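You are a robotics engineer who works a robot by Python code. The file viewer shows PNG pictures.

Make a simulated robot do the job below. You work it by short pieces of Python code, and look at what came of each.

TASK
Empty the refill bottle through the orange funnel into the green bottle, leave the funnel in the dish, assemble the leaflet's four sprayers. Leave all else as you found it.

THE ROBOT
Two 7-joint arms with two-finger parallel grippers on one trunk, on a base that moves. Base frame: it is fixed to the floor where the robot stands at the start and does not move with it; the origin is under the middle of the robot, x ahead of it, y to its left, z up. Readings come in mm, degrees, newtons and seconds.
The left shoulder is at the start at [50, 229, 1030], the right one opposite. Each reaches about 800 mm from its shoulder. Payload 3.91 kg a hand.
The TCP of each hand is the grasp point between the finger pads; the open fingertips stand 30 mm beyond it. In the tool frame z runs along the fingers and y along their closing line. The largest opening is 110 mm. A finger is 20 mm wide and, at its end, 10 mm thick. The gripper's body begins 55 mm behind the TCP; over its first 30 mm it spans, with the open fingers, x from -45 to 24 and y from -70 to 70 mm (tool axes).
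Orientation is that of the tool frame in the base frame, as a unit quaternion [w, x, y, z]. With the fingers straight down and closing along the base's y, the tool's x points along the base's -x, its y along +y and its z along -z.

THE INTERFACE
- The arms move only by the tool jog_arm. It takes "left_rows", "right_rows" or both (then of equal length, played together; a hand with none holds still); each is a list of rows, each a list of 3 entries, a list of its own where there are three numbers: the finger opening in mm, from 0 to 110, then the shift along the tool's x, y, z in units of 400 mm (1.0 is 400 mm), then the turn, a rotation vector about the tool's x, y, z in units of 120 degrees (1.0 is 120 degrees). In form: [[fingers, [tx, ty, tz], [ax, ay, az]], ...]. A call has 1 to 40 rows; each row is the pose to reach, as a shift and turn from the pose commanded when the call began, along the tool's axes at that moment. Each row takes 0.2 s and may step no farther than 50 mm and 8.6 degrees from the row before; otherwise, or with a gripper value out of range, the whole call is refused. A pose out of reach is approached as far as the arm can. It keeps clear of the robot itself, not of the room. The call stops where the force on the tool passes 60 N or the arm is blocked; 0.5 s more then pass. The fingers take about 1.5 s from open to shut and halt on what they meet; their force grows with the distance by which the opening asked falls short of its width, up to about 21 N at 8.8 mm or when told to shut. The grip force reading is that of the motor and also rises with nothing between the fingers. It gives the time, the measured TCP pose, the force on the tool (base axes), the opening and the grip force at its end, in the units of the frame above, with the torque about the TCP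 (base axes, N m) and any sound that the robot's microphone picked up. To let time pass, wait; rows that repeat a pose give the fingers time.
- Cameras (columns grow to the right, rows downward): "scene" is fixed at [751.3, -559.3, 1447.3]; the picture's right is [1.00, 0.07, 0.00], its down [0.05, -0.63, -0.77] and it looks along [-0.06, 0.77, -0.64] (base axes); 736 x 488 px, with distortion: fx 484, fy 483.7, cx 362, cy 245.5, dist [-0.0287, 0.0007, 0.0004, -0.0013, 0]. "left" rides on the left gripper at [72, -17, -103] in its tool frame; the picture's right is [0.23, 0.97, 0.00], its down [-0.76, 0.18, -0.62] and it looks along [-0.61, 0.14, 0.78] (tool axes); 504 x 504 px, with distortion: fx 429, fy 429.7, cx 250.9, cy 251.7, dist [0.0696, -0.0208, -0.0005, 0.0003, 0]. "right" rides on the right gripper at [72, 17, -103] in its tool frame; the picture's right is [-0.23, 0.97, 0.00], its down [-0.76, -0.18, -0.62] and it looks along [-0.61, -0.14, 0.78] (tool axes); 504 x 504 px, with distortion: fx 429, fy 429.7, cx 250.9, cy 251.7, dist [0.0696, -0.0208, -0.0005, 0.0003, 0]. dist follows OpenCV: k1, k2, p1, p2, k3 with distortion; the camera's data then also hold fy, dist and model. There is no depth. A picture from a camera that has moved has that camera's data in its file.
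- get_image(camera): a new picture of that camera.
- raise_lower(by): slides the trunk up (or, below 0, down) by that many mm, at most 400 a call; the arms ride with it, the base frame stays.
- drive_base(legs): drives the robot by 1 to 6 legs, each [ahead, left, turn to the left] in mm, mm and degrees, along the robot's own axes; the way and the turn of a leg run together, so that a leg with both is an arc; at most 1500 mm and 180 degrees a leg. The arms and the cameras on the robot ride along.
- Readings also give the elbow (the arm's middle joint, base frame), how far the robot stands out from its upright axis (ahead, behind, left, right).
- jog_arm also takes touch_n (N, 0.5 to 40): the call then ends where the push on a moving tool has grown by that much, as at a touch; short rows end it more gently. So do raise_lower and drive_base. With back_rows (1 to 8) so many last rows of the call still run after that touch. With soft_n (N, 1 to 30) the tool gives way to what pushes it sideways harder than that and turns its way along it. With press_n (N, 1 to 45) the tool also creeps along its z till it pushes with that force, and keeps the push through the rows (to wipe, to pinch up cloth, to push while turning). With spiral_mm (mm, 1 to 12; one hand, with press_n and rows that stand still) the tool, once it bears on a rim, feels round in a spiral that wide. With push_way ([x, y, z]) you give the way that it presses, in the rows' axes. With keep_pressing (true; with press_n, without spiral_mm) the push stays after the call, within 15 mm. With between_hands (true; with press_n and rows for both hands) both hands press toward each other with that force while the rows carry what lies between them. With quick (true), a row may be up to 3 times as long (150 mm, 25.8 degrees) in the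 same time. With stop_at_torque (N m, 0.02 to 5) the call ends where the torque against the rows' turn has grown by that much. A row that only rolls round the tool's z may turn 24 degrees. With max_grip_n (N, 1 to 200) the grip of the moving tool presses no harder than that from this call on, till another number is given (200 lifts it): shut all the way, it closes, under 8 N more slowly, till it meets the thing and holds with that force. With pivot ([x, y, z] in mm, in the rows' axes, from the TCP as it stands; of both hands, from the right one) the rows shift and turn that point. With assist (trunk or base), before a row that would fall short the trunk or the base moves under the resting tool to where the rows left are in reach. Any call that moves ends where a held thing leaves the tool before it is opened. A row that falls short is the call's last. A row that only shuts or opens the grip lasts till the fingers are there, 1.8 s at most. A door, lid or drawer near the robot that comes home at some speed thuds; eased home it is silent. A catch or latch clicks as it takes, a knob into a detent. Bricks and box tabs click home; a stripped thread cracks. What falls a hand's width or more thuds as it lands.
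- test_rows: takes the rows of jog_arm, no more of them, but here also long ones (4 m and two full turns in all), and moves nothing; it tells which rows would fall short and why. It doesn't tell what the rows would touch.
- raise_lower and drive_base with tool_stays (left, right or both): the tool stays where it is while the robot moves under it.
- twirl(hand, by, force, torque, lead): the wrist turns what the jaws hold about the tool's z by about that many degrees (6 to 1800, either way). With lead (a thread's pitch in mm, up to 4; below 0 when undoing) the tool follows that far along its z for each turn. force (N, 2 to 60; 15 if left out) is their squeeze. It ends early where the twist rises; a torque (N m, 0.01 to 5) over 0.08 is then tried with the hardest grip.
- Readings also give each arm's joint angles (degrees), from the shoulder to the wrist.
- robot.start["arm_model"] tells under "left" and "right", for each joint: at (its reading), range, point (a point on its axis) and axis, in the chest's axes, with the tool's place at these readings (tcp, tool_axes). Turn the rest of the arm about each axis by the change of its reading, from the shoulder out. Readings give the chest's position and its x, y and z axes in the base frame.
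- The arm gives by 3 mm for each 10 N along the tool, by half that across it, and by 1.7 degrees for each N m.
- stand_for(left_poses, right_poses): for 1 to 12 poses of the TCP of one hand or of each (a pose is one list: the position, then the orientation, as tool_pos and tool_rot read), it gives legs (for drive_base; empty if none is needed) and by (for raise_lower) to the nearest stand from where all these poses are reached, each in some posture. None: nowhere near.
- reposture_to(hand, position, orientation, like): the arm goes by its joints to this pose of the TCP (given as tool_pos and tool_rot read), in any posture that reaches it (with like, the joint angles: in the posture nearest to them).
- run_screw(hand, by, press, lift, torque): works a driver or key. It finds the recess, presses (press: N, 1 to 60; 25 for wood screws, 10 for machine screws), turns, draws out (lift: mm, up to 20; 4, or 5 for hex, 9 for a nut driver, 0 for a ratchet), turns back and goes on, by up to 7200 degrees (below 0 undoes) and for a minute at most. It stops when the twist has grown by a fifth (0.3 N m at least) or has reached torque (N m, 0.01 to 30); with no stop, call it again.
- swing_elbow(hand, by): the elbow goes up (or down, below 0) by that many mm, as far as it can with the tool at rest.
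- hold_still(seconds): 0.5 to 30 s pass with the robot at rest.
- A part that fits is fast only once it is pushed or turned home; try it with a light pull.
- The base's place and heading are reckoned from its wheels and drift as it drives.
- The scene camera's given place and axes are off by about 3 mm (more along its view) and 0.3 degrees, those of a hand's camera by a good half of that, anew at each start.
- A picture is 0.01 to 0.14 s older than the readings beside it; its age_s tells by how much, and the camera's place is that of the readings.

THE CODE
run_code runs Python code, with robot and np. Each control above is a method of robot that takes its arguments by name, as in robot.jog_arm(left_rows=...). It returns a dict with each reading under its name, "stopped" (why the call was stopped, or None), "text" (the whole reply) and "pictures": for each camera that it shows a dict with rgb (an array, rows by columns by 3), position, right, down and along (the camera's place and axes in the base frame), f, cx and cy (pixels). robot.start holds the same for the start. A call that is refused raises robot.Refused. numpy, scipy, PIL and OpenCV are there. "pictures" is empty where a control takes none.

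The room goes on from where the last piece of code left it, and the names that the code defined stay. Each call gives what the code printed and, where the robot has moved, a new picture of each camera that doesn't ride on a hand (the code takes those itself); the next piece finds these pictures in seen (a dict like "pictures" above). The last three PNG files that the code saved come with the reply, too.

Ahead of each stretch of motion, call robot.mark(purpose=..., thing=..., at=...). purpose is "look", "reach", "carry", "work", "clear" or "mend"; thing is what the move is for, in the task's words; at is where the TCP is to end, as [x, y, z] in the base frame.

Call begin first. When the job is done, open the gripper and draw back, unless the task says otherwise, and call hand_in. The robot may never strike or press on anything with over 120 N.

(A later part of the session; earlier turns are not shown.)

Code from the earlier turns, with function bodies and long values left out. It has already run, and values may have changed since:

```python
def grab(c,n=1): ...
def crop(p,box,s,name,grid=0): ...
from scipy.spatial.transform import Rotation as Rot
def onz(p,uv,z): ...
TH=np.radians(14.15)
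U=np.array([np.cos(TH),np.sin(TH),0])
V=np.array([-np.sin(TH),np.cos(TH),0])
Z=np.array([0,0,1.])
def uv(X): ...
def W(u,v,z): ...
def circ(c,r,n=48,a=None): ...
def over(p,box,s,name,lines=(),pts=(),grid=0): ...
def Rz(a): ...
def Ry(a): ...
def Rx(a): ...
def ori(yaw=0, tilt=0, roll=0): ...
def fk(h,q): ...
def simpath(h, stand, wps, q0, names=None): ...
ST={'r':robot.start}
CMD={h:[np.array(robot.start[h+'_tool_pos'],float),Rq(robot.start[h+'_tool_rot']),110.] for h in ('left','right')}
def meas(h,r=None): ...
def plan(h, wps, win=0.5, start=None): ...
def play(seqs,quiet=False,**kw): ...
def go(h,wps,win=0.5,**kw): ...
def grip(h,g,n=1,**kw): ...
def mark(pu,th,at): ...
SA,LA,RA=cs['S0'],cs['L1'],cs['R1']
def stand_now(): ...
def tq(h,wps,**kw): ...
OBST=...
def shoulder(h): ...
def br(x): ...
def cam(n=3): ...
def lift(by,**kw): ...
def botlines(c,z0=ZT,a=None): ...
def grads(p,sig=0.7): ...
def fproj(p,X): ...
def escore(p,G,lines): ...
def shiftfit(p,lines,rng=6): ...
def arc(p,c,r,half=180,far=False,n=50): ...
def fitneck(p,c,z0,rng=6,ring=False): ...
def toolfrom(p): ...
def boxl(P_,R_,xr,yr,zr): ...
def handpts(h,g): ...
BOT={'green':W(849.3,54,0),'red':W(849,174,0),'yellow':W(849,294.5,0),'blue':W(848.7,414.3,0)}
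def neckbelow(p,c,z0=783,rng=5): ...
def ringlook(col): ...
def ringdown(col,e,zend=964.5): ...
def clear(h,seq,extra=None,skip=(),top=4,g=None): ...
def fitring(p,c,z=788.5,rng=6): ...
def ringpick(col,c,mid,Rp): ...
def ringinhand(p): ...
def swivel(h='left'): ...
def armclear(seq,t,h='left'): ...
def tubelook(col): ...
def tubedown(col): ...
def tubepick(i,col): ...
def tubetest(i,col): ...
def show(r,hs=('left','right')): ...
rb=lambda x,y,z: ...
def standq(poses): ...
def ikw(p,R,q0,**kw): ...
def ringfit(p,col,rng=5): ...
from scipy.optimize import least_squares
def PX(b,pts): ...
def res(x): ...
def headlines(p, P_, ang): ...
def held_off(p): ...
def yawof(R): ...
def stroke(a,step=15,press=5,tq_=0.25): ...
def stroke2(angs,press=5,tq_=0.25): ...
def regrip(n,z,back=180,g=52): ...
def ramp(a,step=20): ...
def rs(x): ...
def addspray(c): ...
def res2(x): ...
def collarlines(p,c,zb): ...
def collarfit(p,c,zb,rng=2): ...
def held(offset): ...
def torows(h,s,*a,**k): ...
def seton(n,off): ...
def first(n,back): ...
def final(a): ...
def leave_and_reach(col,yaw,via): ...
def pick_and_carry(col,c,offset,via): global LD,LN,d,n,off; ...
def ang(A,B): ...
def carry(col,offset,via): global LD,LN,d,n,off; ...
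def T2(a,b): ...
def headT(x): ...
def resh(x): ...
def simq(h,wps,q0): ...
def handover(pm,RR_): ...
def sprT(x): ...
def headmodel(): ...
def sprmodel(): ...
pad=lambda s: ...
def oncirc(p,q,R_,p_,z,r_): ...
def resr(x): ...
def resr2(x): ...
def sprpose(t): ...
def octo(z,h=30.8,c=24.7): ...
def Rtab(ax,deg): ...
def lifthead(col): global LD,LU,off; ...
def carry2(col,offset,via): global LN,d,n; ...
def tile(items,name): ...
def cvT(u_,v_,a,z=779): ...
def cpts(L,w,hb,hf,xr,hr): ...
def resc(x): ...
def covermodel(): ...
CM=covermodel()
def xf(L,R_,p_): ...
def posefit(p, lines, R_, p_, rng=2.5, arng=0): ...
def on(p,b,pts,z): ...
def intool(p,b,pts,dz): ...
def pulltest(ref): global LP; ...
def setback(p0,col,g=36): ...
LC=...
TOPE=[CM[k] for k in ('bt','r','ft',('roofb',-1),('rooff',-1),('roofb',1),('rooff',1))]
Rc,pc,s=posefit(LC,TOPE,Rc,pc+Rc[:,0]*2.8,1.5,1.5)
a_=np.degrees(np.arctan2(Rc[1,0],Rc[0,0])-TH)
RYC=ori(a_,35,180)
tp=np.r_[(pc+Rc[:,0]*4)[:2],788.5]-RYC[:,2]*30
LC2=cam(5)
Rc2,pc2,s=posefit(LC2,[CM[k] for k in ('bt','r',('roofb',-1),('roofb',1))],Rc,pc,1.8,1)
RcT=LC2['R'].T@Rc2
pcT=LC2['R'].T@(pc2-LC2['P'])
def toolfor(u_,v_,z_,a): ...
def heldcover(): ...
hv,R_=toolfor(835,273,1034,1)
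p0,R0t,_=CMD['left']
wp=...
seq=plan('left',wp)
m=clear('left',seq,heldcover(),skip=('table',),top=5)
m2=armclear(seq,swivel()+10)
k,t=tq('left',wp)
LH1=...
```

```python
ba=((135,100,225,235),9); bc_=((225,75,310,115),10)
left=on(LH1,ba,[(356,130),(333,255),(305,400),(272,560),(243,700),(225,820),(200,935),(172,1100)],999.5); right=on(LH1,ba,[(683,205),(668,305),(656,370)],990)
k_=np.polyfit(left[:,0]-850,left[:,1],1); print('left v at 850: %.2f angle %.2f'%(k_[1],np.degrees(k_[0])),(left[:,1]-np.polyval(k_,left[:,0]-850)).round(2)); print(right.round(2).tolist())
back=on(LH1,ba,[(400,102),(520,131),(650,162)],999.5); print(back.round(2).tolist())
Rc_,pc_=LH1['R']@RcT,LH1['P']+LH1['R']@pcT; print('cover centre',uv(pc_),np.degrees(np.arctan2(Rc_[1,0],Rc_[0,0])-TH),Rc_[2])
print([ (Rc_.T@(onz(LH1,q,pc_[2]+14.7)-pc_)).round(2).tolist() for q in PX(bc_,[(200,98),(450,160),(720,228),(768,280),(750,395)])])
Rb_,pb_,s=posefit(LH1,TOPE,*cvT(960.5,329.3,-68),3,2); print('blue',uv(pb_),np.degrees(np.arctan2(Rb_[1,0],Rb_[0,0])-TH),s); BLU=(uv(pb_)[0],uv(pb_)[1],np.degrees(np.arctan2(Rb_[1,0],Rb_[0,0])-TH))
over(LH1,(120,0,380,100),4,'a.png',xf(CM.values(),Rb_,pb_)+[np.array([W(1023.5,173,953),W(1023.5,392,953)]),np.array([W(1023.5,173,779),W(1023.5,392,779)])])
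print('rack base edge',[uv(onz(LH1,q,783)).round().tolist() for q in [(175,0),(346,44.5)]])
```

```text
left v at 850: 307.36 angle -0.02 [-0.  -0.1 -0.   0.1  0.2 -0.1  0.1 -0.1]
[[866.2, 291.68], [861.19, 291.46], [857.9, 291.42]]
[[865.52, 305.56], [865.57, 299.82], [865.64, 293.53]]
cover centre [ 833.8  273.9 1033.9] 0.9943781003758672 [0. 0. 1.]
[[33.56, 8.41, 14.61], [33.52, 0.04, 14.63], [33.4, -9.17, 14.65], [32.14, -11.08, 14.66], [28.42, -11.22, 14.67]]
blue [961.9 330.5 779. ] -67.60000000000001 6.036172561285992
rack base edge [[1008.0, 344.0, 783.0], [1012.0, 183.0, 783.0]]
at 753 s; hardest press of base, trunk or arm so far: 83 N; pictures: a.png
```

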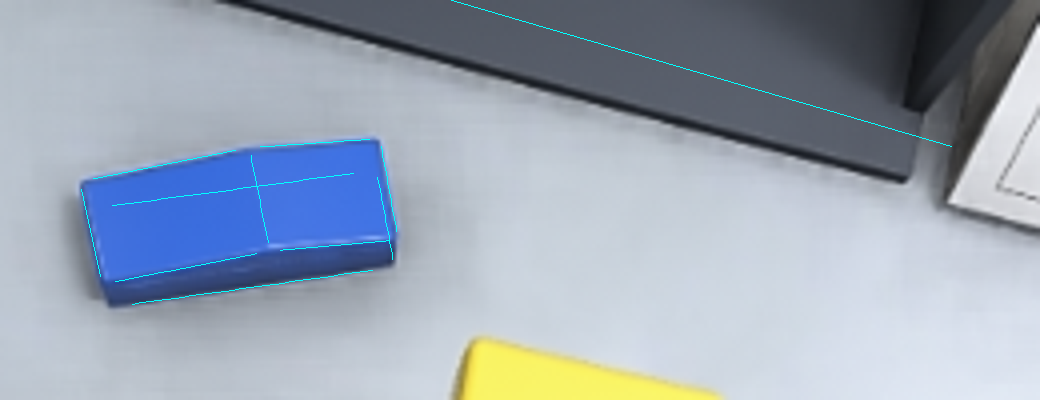

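```python
tp,R_=toolfor(835.0,299.75,1008,0.5)
go('left',[(tp+Z*12,R_,None,70),(tp,R_,None,40)],win=0.3)
LH2=cam(8); Rc_,pc_=LH2['R']@RcT,LH2['P']+LH2['R']@pcT; print('cover centre',uv(pc_),np.degrees(np.arctan2(Rc_[1,0],Rc_[0,0])-TH),Rc_[2])
# the collar and bottle outline as seen in the earlier picture serve as the reference
def outline(p,c): return [circ(c+Z*(942.5+23.9),17.8),circ(c+Z*(942.5+27.3),15.6)]
c1,s=shiftfit(LH1,[l[[*range(7,18)]] for l in outline(LH1,W(849.6,299.4,0))] ,1.5); 
over(LH2,(190,60,340,240),6,'a.png',outline(LH2,W(849.6,299.4,0))+xf([CM['bt']],Rc_,pc_)); over(LH1,(135,100,235,220),6,'b.png',outline(LH1,W(849.6,299.4,0)))
```

```text
left uvz [ 823.3  300.2 1040.2] cmd-err [ 0.3  0.4 -1.4] 0.2 deg gap 20.9 gf 21.4 F [0.1 0.4 0. ] T [0.01, -0.03, -0.03] q [ 104.   47. -110.  120.   62.  -93.  -62.] elb [ 822.  575. 1266.]
t 757.4 stopped: None | left joints allow a turn about the tool's z of: [120.0, -250.0] / hardest press of base, trunk or arm so far: 83 N / stops so far: 1
   chest z 1216.6 right q [ 47.  97. -64. 132.]
cover centre [ 835.3  300.3 1007.6] 0.4445263162347438 [0. 0. 1.]
at 759 s; hardest press of base, trunk or arm so far: 83 N; pictures: scene, a.png, b.png
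```

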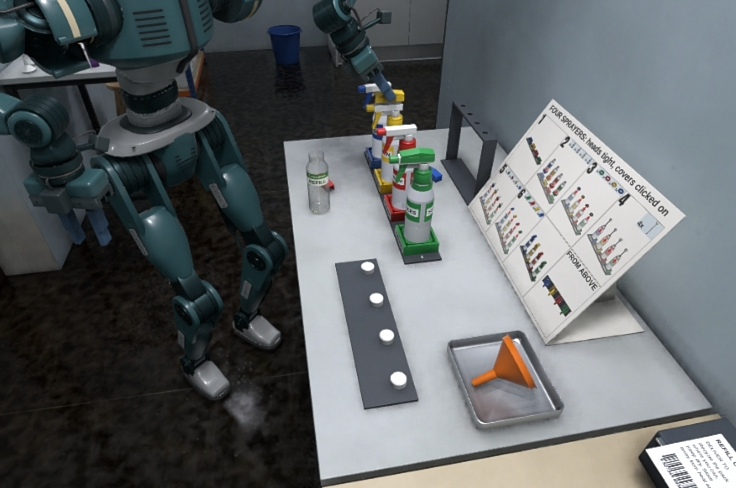

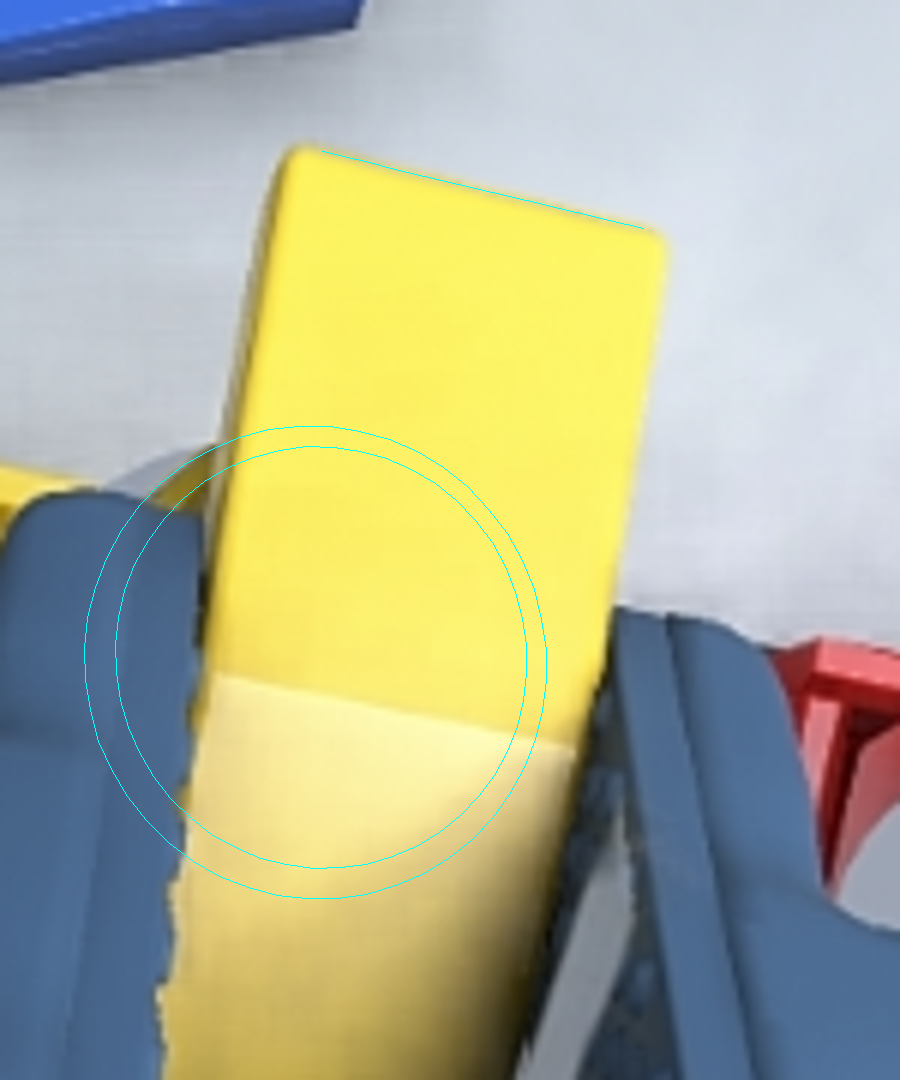

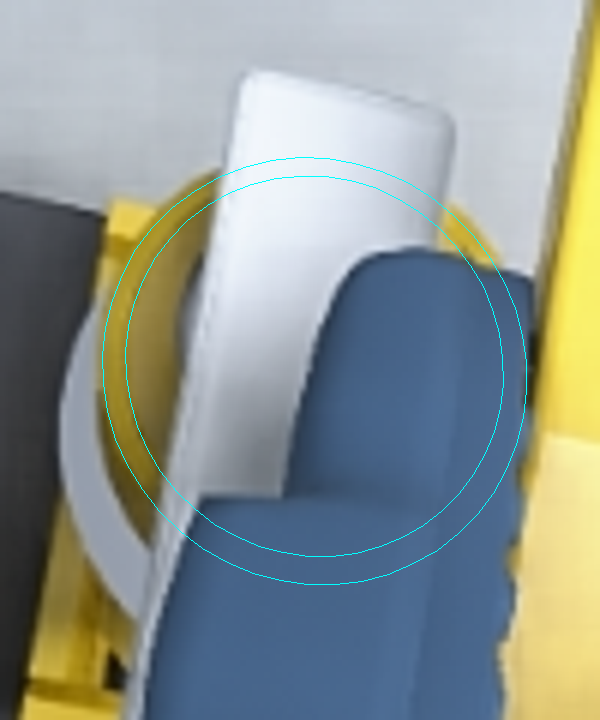

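```python
Rb2,pb2,s=posefit(LH2,[CM[k] for k in ('bt',('roofb',-1),('rooff',-1),('bot',-1),'ft')],Rb_,pb_,1.5,0); dd=uv(pb2-pb_); print(dd,s)
err=uv(pc_)[:2]-np.clip(dd[:2],-.7,.7)*.6-np.array([835.0,299.75]); print('err',err)
t=np.r_[(CMD['left'][0]-W(*err,0))[:2],0]; zt=CMD['left'][0][2]
mark('work','yellow cover',t+Z*(zt-19))
r=go('left',[(t+Z*(zt-2),None,None,10),(t+Z*(zt-29),None,None,14)],win=0.1,touch_n=12)
print(r.get('heard'))
LH3=cam(4); print('cover bottom',uv(LH3['P']+LH3['R']@pcT)); crop(LH3,(150,0,370,330),3,'a.png'); S=grab('scene',8); crop(S,(350,80,425,150),12,'b.png')
```

```text
[ 1.  -1.4  0. ] 6.887203803465008
err [-0.1  1. ]
left uvz [ 823.1  298.6 1023.2] cmd-err [ 0.  -0.1 10.6] 0.2 deg gap 20.9 gf 21.0 F [-0.2  0.1  2.4] T [0.07, 0.01, 0.02] q [ 101.   46. -111.  119.   59.  -92.  -60.] elb [ 819.  568. 1253.]
t 761.6 stopped: stopped in row 12 (left hand): the force on the tool changed by as much as was asked; the commanded pose now lies on the row's line, as far along as the tool got | left joints allow a turn about the tool's z of: [120.0, -250.0] / heard: snap / hardest press of base, trunk or arm so far: 83 N / stops so far: 1 / stopped in row 12 (left hand): the force on the tool changed by as much as was asked; the commanded pose now lies on the row's line, as far along as the tool got
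   chest z 1216.5 right q [ 47.  97. -64. 132.]
snap
cover bottom [835.9 299.1 989.9]
at 764 s; hardest press of base, trunk or arm so far: 83 N; pictures: scene, a.png, b.png
```

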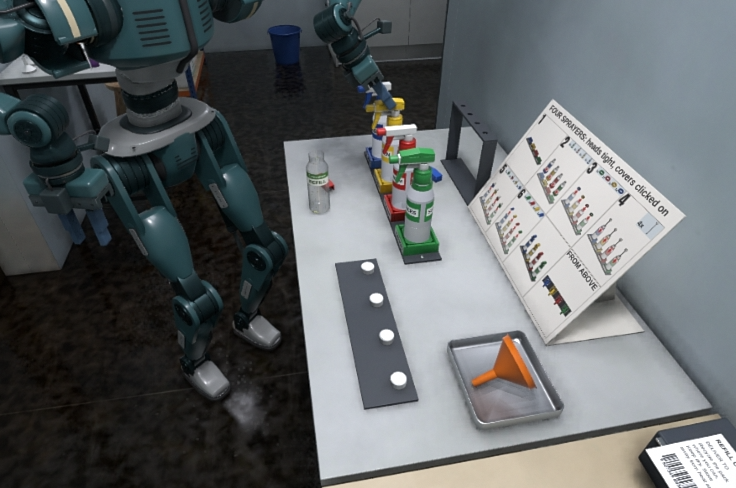

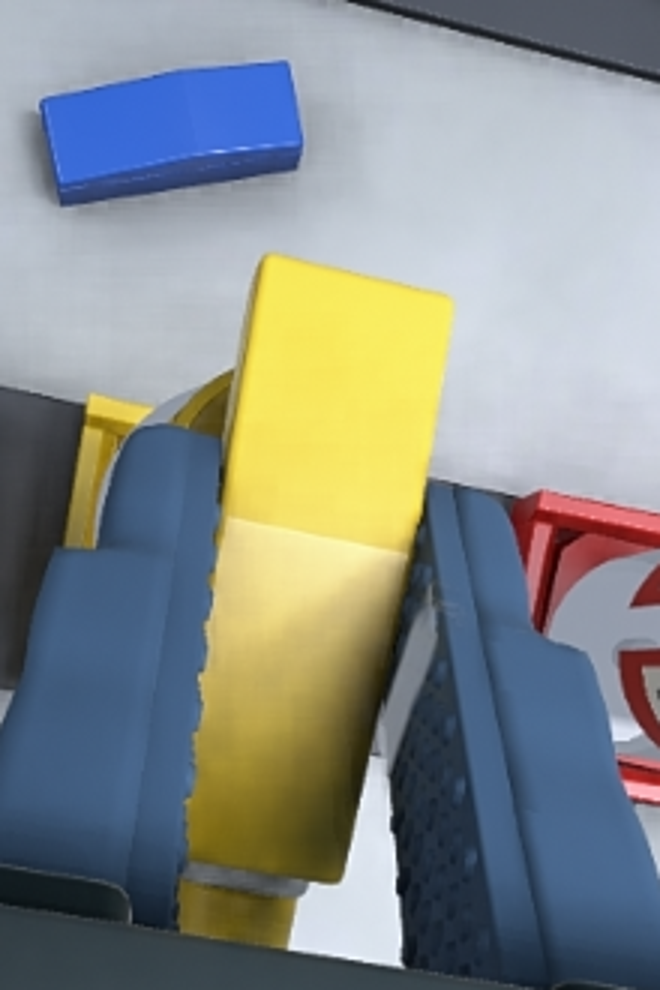

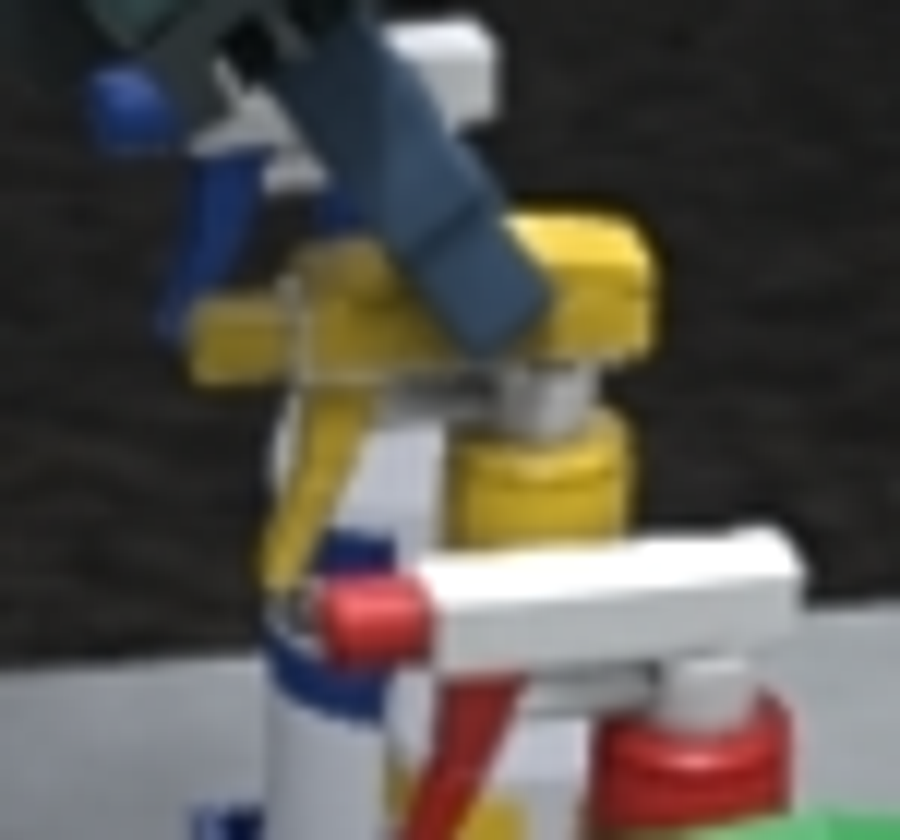

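```python
p0=pulltest(LH3)
for c,(u_,v_) in dict(green=(851,60),red=(850,181),yellow=(849.6,299.4),blue=(847.5,420.5)).items():
    BOT[c]=W(u_,v_,0); OBST[c]=('c',u_,v_,28,920); OBST[c+'N']=('c',u_,v_,22,972); OBST[c+'H']=('b',u_-67,u_+19,v_-(17 if c=='blue' else 11),v_+11,1011 if c in('green','yellow') else 1003)
OBST['rack']=('b',1021,1058,172,393,953); OBST['rackbase']=('b',1007,1075,172,393,785); OBST['socks']=('b',811,888,20,460,810); OBST['refill']=('c',657,234,25,931)
Rb_,pb_=cvT(*BLU)
import io,contextlib
def qclear(*a,**k):
    with contextlib.redirect_stdout(io.StringIO()) as s: m=clear(*a,**k)
    return m,s.getvalue()
def bluepose(pitch,lean,s=0,flip=False):
    R_=Rb_@Rx(lean)@Ry(pitch)@(np.diag([1,-1,-1.]) if flip else np.diag([-1,1,-1.])); tip=pb_+Rb_[:,0]*s+Z*(4+10*abs(np.sin(np.radians(pitch)))+20*abs(np.sin(np.radians(lean))))
    return tip-R_[:,2]*30,R_
out=[]
for flip in (False,True):
  for pitch in range(-40,41,10):
    for lean in (0,5,10):
        tp,R_=bluepose(pitch,lean,0,flip); m,s=qclear('left',[(tp+Z*h,R_,32) for h in range(0,220,15)],skip=('table','rackbase'),top=2); out.append((m,flip,pitch,lean,uv(tp-R_[:,2]*190).round(),s))
for o in sorted(out,key=lambda o:-o[0])[:14]: print(*o,end='')
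```

```text
left uvz [ 821.   299.9 1028.2] cmd-err [-2.1  1.2 -1. ] 0.2 deg gap 20.9 gf 21.1 F [ 0.3 -0.3 -0.9] T [-0.02, 0.0, -0.02] q [ 102.   47. -110.  120.   60.  -92.  -61.] elb [ 819.  570. 1257.]
t 767.6 stopped: None | left joints allow a turn about the tool's z of: [120.0, -250.0] / hardest press of base, trunk or arm so far: 83 N / stops so far: 1
   chest z 1216.6 right q [ 47.  97. -64. 132.]
rose [-1.2  0.1  5.1]
8 True -10 5 [ 930.  359. 1002.] clear [('rack', (8, 0, [84.0, -20.0, -119.0])), ('yellow', (17, 1, [0.0, 55.0, -96.0]))]
6 True -20 0 [933. 400. 993.] clear [('rack', (6, 0, [84.0, -20.0, -119.0])), ('blueH', (9, 0, [0.0, 0.0, -190.0]))]
4 False 10 10 [ 942.  281. 1002.] clear [('rack', (4, 4, [-19.0, 55.0, -60.0])), ('yellow', (9, 0, [19.0, -55.0, -96.0]))]
2 False 0 5 [ 944.  323. 1004.] clear [('rack', (2, 0, [-19.0, 55.0, -60.0])), ('blue', (8, 0, [84.0, -20.0, -119.0]))]
2 True -10 10 [ 913.  351. 1002.] clear [('yellowH', (2, 0, [0.0, 0.0, -190.0])), ('yellow', (7, 1, [0.0, 55.0, -96.0]))]
1 False -10 0 [ 947.  366. 1001.] clear [('rack', (1, 0, [-19.0, 55.0, -60.0])), ('blue', (3, 0, [84.0, -20.0, -119.0]))]
0 False -20 0 [933. 400. 993.] clear [('blue', (0, 1, [84.0, -20.0, -119.0])), ('blueN', (6, 5, [84.0, -20.0, -119.0]))]
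0 False 0 10 [ 927.  316. 1003.] clear [('blue', (0, 0, [84.0, -20.0, -119.0])), ('yellowH', (0, 0, [0.0, 0.0, -190.0]))]
0 True 0 10 [ 927.  316. 1003.] clear [('yellowH', (0, 0, [0.0, 0.0, -190.0])), ('yellow', (6, 1, [-19.0, 55.0, -96.0]))]
-3 False 20 10 [957. 247. 993.] clear [('rack', (-3, 5, [-19.0, 55.0, -60.0])), ('yellow', (19, 0, [19.0, -55.0, -60.0]))]
-3 True 0 5 [ 944.  323. 1004.] clear [('rack', (-3, 1, [84.0, -20.0, -119.0])), ('yellow', (16, 0, [-19.0, 55.0, -96.0]))]
-3 True 10 10 [ 942.  281. 1002.] clear [('rack', (-3, 2, [84.0, -20.0, -119.0])), ('yellow', (9, 0, [-19.0, 55.0, -96.0]))]
-4 False 10 5 [ 959.  288. 1002.] clear [('rack', (-4, 0, [-19.0, 55.0, -60.0])), ('yellow', (19, 1, [19.0, -55.0, -96.0]))]
-5 False 0 0 [ 962.  330. 1003.] clear [('rack', (-5, 5, [-19.0, 55.0, -60.0])), ('blue', (17, 0, [84.0, -20.0, -119.0]))]
at 768 s; hardest press of base, trunk or arm so far: 83 N; pictures: scene, a.png
```

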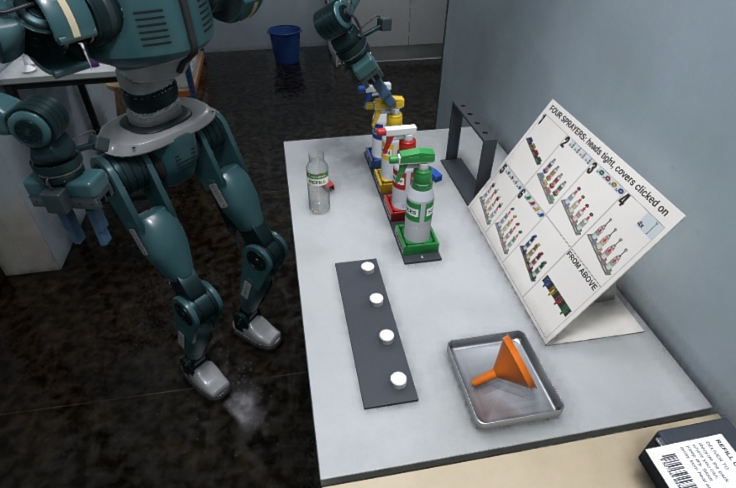

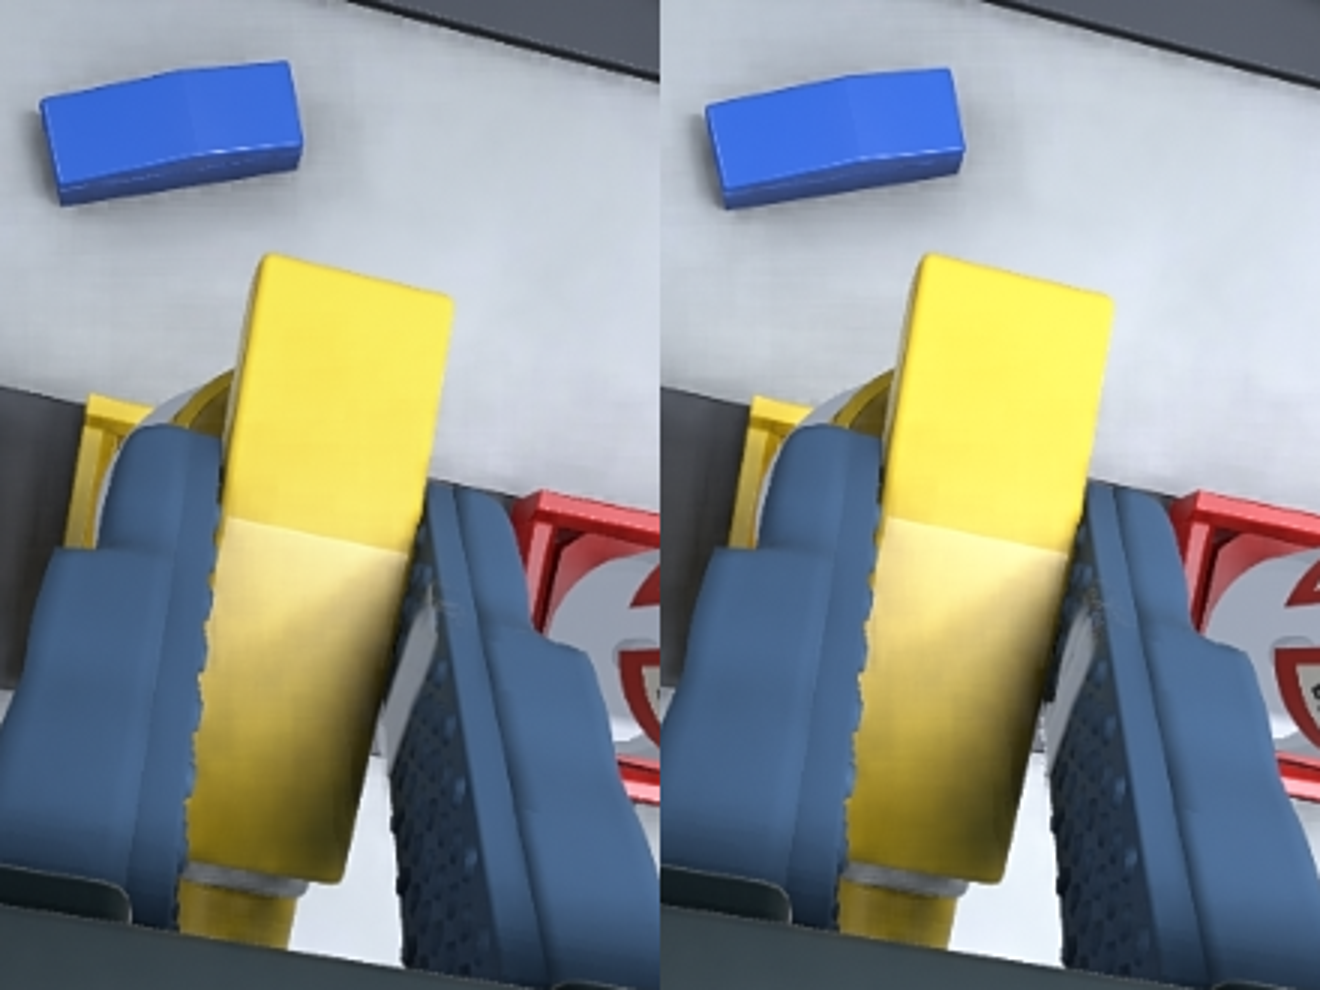

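```python
setback(p0,'yellow')
S=grab('scene',8); SB=dict(SA); SB['cx']=SA['cx']-1.2; SB['cy']=SA['cy']+1.0; SB['rgb']=S['rgb']
def sph(X,r_,p):
    d_=X-p['position']; d_/=np.linalg.norm(d_); e1=np.cross(d_,Z); e1/=np.linalg.norm(e1); e2=np.cross(d_,e1); t=np.linspace(0,2*np.pi,30); return X+r_*(np.outer(np.cos(t),e1)+np.outer(np.sin(t),e2))
def box3(x0,x1,y0,y1,z0,z1): 
    c=lambda z:np.array([[x0,y0,z],[x1,y0,z],[x1,y1,z],[x0,y1,z],[x0,y0,z]],float); return [c(z0),c(z1)]+[np.array([[x,y,z0],[x,y,z1]],float) for x in (x0,x1) for y in (y0,y1)]
P_,R_=meas('left'); HP=handpts('left',36)
over(SB,(290,0,410,125),8,'a.png',xf(box3(-25,25,-61,61,-102,-54),R_,P_)+[sph(P_+R_@h[:3],h[3],SB) for h in HP[-8:]])
TB=np.array([U,V,Z]).T
over(SB,(430,90,510,220),8,'b.png',xf(box3(1021,1058,172,393,947,953)+box3(1021,1058,172,178,783,953)+box3(1021,1058,387,393,783,953),TB,np.zeros(3)))
P_,R_=meas('right')
over(SB,(0,70,130,260),6,'c.png',xf(box3(-25,25,-61,61,-102,-54),R_,P_)+[sph(P_+R_@h[:3],h[3],SB) for h in handpts('right',36)[-8:]])
```

```text
left uvz [ 823.5  299.4 1023.1] cmd-err [ 0.4  0.7 -0.9] 0.2 deg gap 36.0 gf 0.0 F [-0.3  0.3 -0.3] T [-0.04, 0.0, 0.02] q [ 101.   47. -111.  120.   59.  -92.  -60.] elb [ 822.  570. 1254.]
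t 773.0 stopped: None | left joints allow a turn about the tool's z of: [120.0, -250.0] / hardest press of base, trunk or arm so far: 83 N / stops so far: 1
   chest z 1216.6 right q [ 47.  97. -64. 132.]
at 774 s; hardest press of base, trunk or arm so far: 83 N; pictures: scene, a.png, b.png, c.png
```

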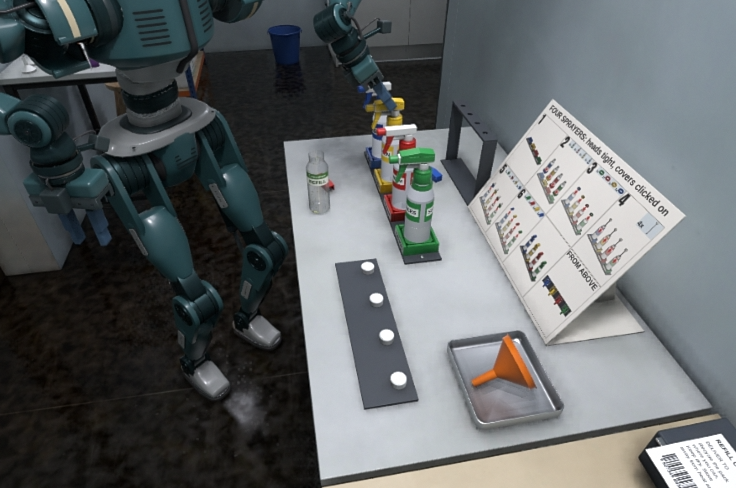

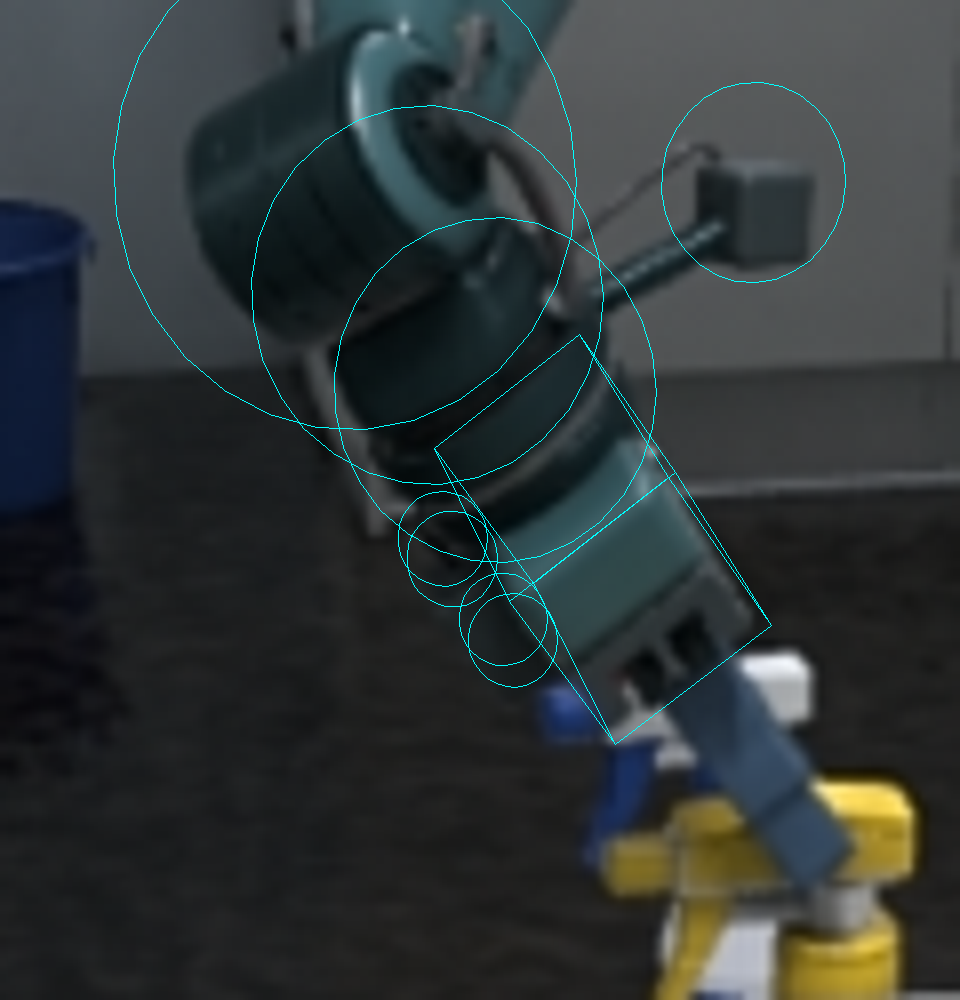

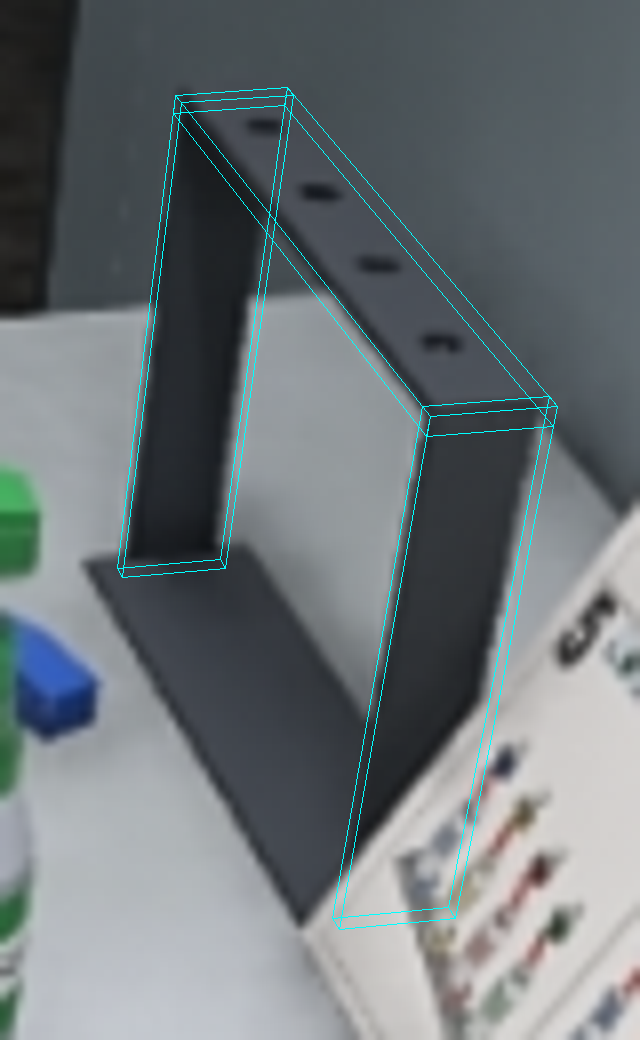

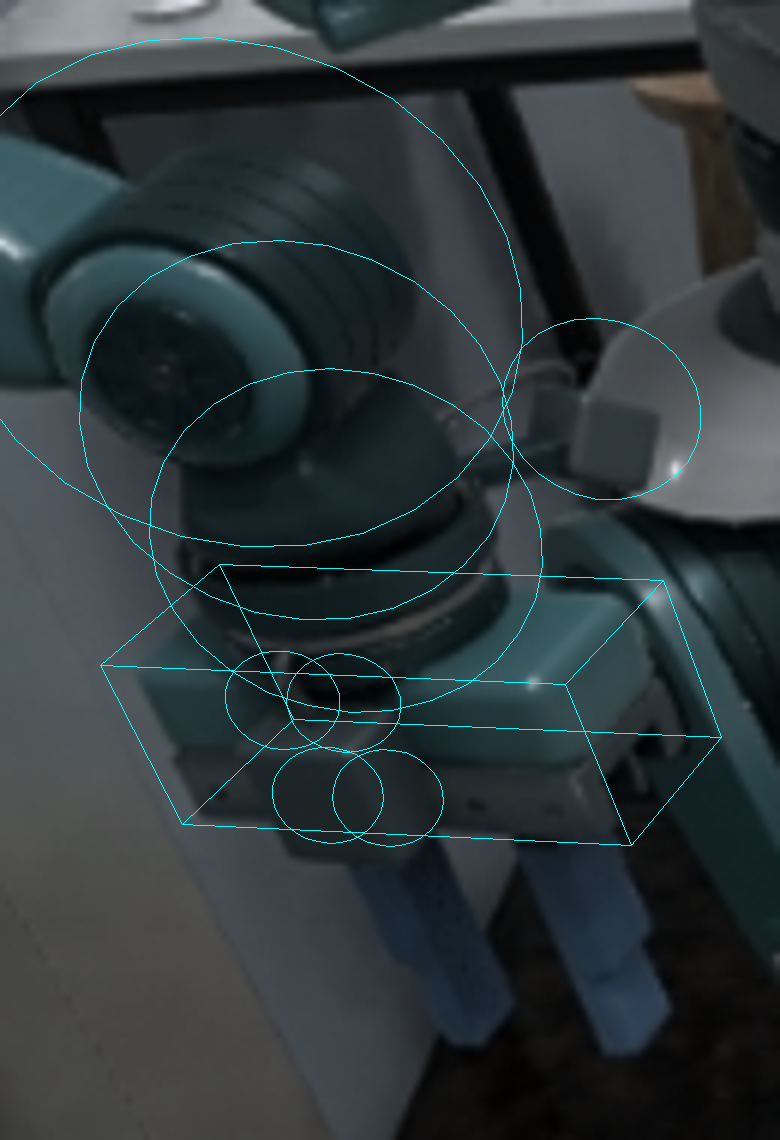

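```python
_handpts=handpts
def handpts(h,g):
    S=_handpts(h,g)[:-4].copy(); k=(np.abs(S[:,1])==55)&(S[:,3]==6); S[k,1]*=53/55
    return np.vstack([S,[(81,-19 if h=='left' else 19,-114,20),(55,-12 if h=='left' else 12,-116,8),(0,0,-120,41),(0,0,-150,40),(0,0,-190,50)]])
OBST['rack']=('b',1022.5,1056,172,395,954)
def bluepose(pitch,lean,s=0,flip=False,mis=0):
    R_=Rz(mis)@Rb_@Rx(lean)@Ry(pitch)@(np.diag([1,-1,-1.]) if flip else np.diag([-1,1,-1.])); tip=pb_+Rb_[:,0]*s+Z*(3.5+10*abs(np.sin(np.radians(pitch)))+20*abs(np.sin(np.radians(lean))))
    return tip-R_[:,2]*30,R_
out=[]
for flip in (False,True):
  for pitch in range(-24,21,4):
    for lean in (0,3,6,9):
      for s_ in (0,-5):
        tp,R_=bluepose(pitch,lean,s_,flip); m,s=qclear('left',[(tp+Z*h,R_,32) for h in range(0,220,20)],skip=('table','rackbase','green','greenN','greenH','refill','dish','pegs','wall'),top=2); out.append((m,flip,pitch,lean,s_,uv(tp-R_[:,2]*190).round(),s))
for o in sorted(out,key=lambda o:-o[0])[:16]: print(*o,end='')
```

```text
15 True -12 6 0 [ 924.  364. 1001.] clear [('rack', (15, 3, [19.0, -53.0, -60.0])), ('yellow', (16, 0, [19.0, 53.0, -96.0]))]
15 True -12 6 -5 [ 922.  369. 1001.] clear [('blueH', (15, 0, [0.0, 0.0, -190.0])), ('yellow', (16, 0, [19.0, 53.0, -96.0]))]
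14 True -8 6 -5 [ 927.  355. 1003.] clear [('rack', (14, 0, [19.0, -53.0, -60.0])), ('yellow', (17, 0, [0.0, 53.0, -96.0]))]
13 True -16 3 0 [929. 382. 997.] clear [('rack', (13, 3, [19.0, -53.0, -60.0])), ('blueH', (16, 0, [0.0, 0.0, -190.0]))]
12 True -20 0 -5 [931. 405. 993.] clear [('rack', (12, 0, [19.0, -53.0, -60.0])), ('blueH', (15, 0, [0.0, 0.0, -190.0]))]
12 True -16 3 -5 [927. 387. 997.] clear [('blueH', (12, 0, [0.0, 0.0, -190.0])), ('rack', (14, 0, [19.0, -53.0, -60.0]))]
12 True -12 3 -5 [ 932.  373. 1001.] clear [('rack', (12, 0, [19.0, -53.0, -60.0])), ('yellow', (22, 0, [19.0, 53.0, -96.0]))]
12 True -8 6 0 [ 929.  350. 1003.] clear [('rack', (12, 0, [19.0, -53.0, -60.0])), ('yellow', (16, 0, [0.0, 53.0, -96.0]))]
12 True -4 6 -5 [ 933.  341. 1004.] clear [('rack', (12, 3, [19.0, -53.0, -60.0])), ('yellow', (16, 0, [0.0, 53.0, -96.0]))]
11 True -24 0 0 [928. 413. 988.] clear [('blueN', (11, 0, [0.0, 0.0, -190.0])), ('blueH', (11, 0, [0.0, 0.0, -190.0]))]
11 True -8 9 -5 [ 917.  350. 1002.] clear [('yellow', (11, 1, [0.0, 53.0, -96.0])), ('yellowH', (13, 0, [0.0, 0.0, -190.0]))]
11 True 0 9 -5 [ 928.  322. 1003.] clear [('yellow', (11, 1, [0.0, 53.0, -96.0])), ('yellowH', (11, 0, [0.0, 0.0, -190.0]))]
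10 True -20 0 0 [933. 400. 993.] clear [('rack', (10, 0, [19.0, -53.0, -60.0])), ('blueH', (17, 0, [0.0, 0.0, -190.0]))]
10 True -16 0 -5 [937. 391. 997.] clear [('rack', (10, 3, [19.0, -53.0, -60.0])), ('blueH', (21, 0, [0.0, 0.0, -190.0]))]
10 True -12 3 0 [ 934.  368. 1001.] clear [('rack', (10, 0, [19.0, -53.0, -60.0])), ('yellow', (22, 0, [19.0, 53.0, -96.0]))]
10 True -12 9 0 [ 913.  360. 1000.] clear [('yellow', (10, 0, [19.0, 53.0, -96.0])), ('blueH', (14, 0, [0.0, 0.0, -190.0]))]
at 774 s; hardest press of base, trunk or arm so far: 83 N; pictures: none, as the robot has not moved
```

```python
print([o[:5] for o in sorted(out,key=lambda o:-o[0]) if not o[1]][:6])
q0=np.array(ST['r']['left_joint angles']); stn=stand_now()
for pitch,lean,mis in [(-12,6,0),(-12,6,6),(-14,5,10)]:
    tp,R_=bluepose(pitch,lean,-1,True,mis); m,s=qclear('left',[(tp+Z*h,R_,32) for h in range(0,220,20)],skip=('table','rackbase'),top=3); print(pitch,lean,mis,s)
    wp=[(CMD['left'][0]+Z*50,None,None,130),(tp+Z*270,R_,None,110),(tp+Z*60,R_,None,130),(tp,R_,None,60)]
    simpath('left',stn,[(w[0],w[1] if w[1] is not None else CMD['left'][1]) for w in wp],q0); print(tq('left',wp)[1][:250]); armclear(plan('left',wp),swivel()+5)
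print(swivel())
```

```text
[(9, False, 4, 9, 0), (9, False, 4, 9, -5), (9, False, 8, 9, -5), (8, False, 0, 6, -5), (7, False, -4, 3, -5), (7, False, 0, 6, 0)]
-12 6 0 clear [('rack', (15, 0, [19.0, -53.0, -60.0])), ('yellow', (16, 0, [19.0, 53.0, -96.0])), ('blueH', (19, 0, [0.0, 0.0, -190.0]))]

  0 err 0 worst 0 [ 109.   47. -110.  120.   67.  -94.  -64.] elb [ 814.  576. 1284.] wr [ 713.  298. 1229.]
  1 err 5 worst 5 [ 101.   61.  -96.   89.   88.  -83. -171.] elb [ 812.  643. 1247.] wr [ 923.  365. 1271.]
  2 err 2 worst 4 [  81.   56. -106.   82.   80.  -55. -171.] elb [ 816.  619. 1182.] wr [ 923.  365. 1061.]
  3 err 2 worst 2 [  76.   51. -109.   75.   80.  -47. -171.] elb [ 815.  597. 1158.] wr [ 923.  365. 1001.]
left hand would fall short: row 13, 14, 15, 16 (row 13: joint 7 at its end (1 is at the shoulder); short by 5.0 mm and 1.0 degrees; another posture of the arm reaches the last pose; with assist the robot looks for a place from which the rows are in r
arm clear at swivel 82 (4, 'blueH', 26, 36, array([ 806.,  611., 1128.]))
-12 6 6 clear [('yellow', (14, 0, [0.0, 53.0, -96.0])), ('rack', (15, 0, [81.0, -19.0, -114.0])), ('blueH', (18, 0, [0.0, 0.0, -190.0]))]

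  0 err 0 worst 0 [ 109.   47. -110.  120.   67.  -94.  -64.] elb [ 814.  576. 1284.] wr [ 713.  298. 1229.]
  1 err 0 worst 0 [ 101.   60.  -96.   89.   87.  -83. -169.] elb [ 812.  641. 1248.] wr [ 920.  361. 1271.]
  2 err 0 worst 0 [  79.   56. -103.   82.   77.  -57. -166.] elb [ 816.  618. 1176.] wr [ 920.  361. 1061.]
  3 err 0 worst 0 [  73.   51. -105.   75.   76.  -50. -166.] elb [ 814.  599. 1151.] wr [ 920.  361. 1001.]
every row is in reach
arm clear at swivel 82 (2, 'blueH', 25, 36, array([ 806.,  609., 1128.]))
-14 5 10 clear [('rack', (13, 0, [81.0, -19.0, -114.0])), ('blueH', (13, 0, [0.0, 0.0, -190.0])), ('yellow', (14, 0, [0.0, 53.0, -96.0]))]

  0 err 0 worst 0 [ 109.   47. -110.  120.   67.  -94.  -64.] elb [ 814.  576. 1284.] wr [ 713.  298. 1229.]
  1 err 0 worst 0 [ 101.   61.  -95.   90.   87.  -82. -165.] elb [ 811.  647. 1246.] wr [ 917.  366. 1269.]
  2 err 0 worst 0 [  78.   57. -101.   83.   75.  -56. -161.] elb [ 814.  625. 1173.] wr [ 917.  366. 1059.]
  3 err 0 worst 0 [  72.   52. -104.   76.   75.  -48. -161.] elb [ 812.  605. 1149.] wr [917. 366. 999.]
every row is in reach
arm clear at swivel 82 (0, 'blueH', 25, 36, array([ 805.,  614., 1128.]))
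76.76254069953777
at 778 s; hardest press of base, trunk or arm so far: 83 N; pictures: scene
```

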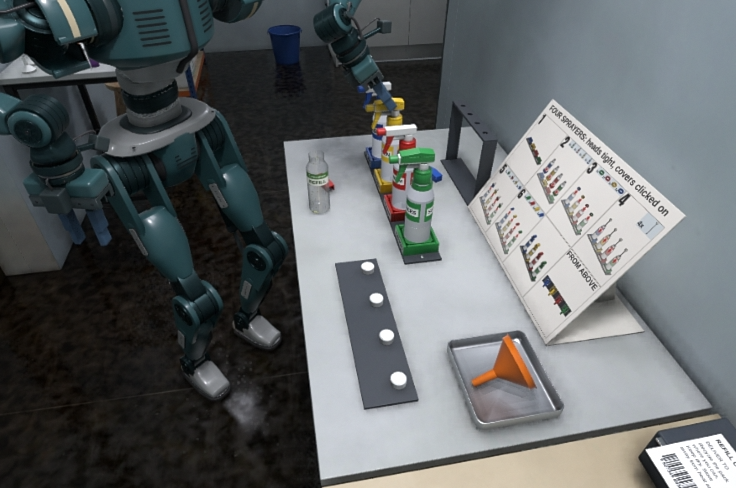

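```python
def qarm(seq,t):
    with contextlib.redirect_stdout(io.StringIO()) as s: m=armclear(seq,t)
    return m
def ikswivel(tp,R_,t,qs):
    # joint angles with the elbow at swivel t
    sh=shoulder('left'); w=tp-190*R_[:,2]; d_=np.linalg.norm(w-sh); e=(w-sh)/d_; a=(310**2-301**2+d_*d_)/(2*d_); rr=np.sqrt(310**2-a*a); up=Z-e*(e@Z); up/=np.linalg.norm(up); ou=np.cross(up,e); el=sh+a*e+rr*(np.cos(np.radians(t))*up+np.sin(np.radians(t))*ou)
    Rb=Rz(np.degrees(TH)+stand_now()[2]); pb=np.array(ST['r']['chest position'])
    def rs(q):
        x,Rc,pts,_=fk('left',q); return np.r_[x-Rb.T@(tp-pb),200*Rot.from_matrix(Rb.T@R_@Rc.T).as_rotvec(),.3*(pts[3]-Rb.T@(el-pb))]
    return least_squares(rs,qs).x.round()
for flip,pitch,lean,s_,mis in [(True,-12,6,0,0),(True,-8,6,-3,0),(True,-4,6,-5,0),(True,-8,6,0,8),(True,-4,6,0,8),(True,-4,6,0,14),(False,4,9,0,0),(False,4,7,-3,-8),(False,0,6,-3,-10),(False,-4,4,-3,-14)]:
    tp,R_=bluepose(pitch,lean,s_,flip,mis); m,s=qclear('left',[(tp+Z*h,R_,34) for h in range(0,220,20)],skip=('table','rackbase'),top=2)
    print(flip,pitch,lean,s_,mis,'hand',m,'arm',[qarm([(tp,R_,32)],t) for t in (40,55,70,85)],[ikswivel(tp,R_,t,[80,50,-110,75,85,-50,-170 if flip else 0])[[0,2,6]].tolist() for t in (55,70)],s,end='')
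```

```text
True -12 6 0 0 hand 15 arm [17, 14, 10, 3] [[87.0, -130.0, -173.0], [76.0, -109.0, -174.0]] clear [('rack', (15, 3, [19.0, -53.0, -60.0])), ('yellow', (16, 0, [19.0, 53.0, -96.0]))]
True -8 6 -3 0 hand 13 arm [25, 20, 14, 6] [[87.0, -130.0, -175.0], [76.0, -109.0, -175.0]] clear [('rack', (13, 0, [19.0, -53.0, -60.0])), ('yellow', (16, 0, [0.0, 53.0, -96.0]))]
True -4 6 -5 0 hand 12 arm [31, 25, 19, 9] [[86.0, -129.0, -176.0], [76.0, -109.0, -176.0]] clear [('rack', (12, 3, [19.0, -53.0, -60.0])), ('yellow', (16, 0, [0.0, 53.0, -96.0]))]
True -8 6 0 8 hand 8 arm [26, 20, 14, 6] [[87.0, -130.0, -165.0], [76.0, -110.0, -166.0]] clear [('rack', (8, 0, [81.0, -19.0, -114.0])), ('yellow', (14, 1, [-19.0, 53.0, -96.0]))]
True -4 6 0 8 hand 2 arm [31, 28, 20, 10] [[86.0, -129.0, -169.0], [76.0, -109.0, -169.0]] clear [('rack', (2, 1, [81.0, -19.0, -114.0])), ('yellow', (13, 0, [-19.0, 53.0, -96.0]))]
True -4 6 0 14 hand -4 arm [30, 29, 20, 10] [[86.0, -129.0, -163.0], [76.0, -110.0, -162.0]] clear [('rack', (-4, 0, [81.0, -19.0, -114.0])), ('yellow', (11, 0, [-19.0, 53.0, -96.0]))]
False 4 9 0 0 hand 9 arm [21, 22, 21, 13] [[85.0, -128.0, 3.0], [76.0, -110.0, 4.0]] clear [('rack', (9, 0, [-19.0, 53.0, -60.0])), ('yellow', (10, 0, [19.0, -53.0, -96.0]))]
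False 4 7 -3 -8 hand 9 arm [26, 28, 25, 13] [[85.0, -128.0, -6.0], [76.0, -109.0, -6.0]] clear [('rack', (9, 3, [-19.0, 53.0, -60.0])), ('yellow', (14, 0, [0.0, -53.0, -96.0]))]
False 0 6 -3 -10 hand 9 arm [33, 30, 21, 12] [[86.0, -128.0, -8.0], [76.0, -109.0, -8.0]] clear [('rack', (9, 0, [-19.0, 53.0, -60.0])), ('yellow', (17, 0, [0.0, -53.0, -96.0]))]
False -4 4 -3 -14 hand 8 arm [34, 29, 23, 14] [[86.0, -128.0, -16.0], [76.0, -109.0, -15.0]] clear [('rack', (8, 3, [-19.0, 53.0, -60.0])), ('yellow', (20, 0, [-19.0, -53.0, -96.0]))]
at 778 s; hardest press of base, trunk or arm so far: 83 N; pictures: none, as the robot has not moved
```

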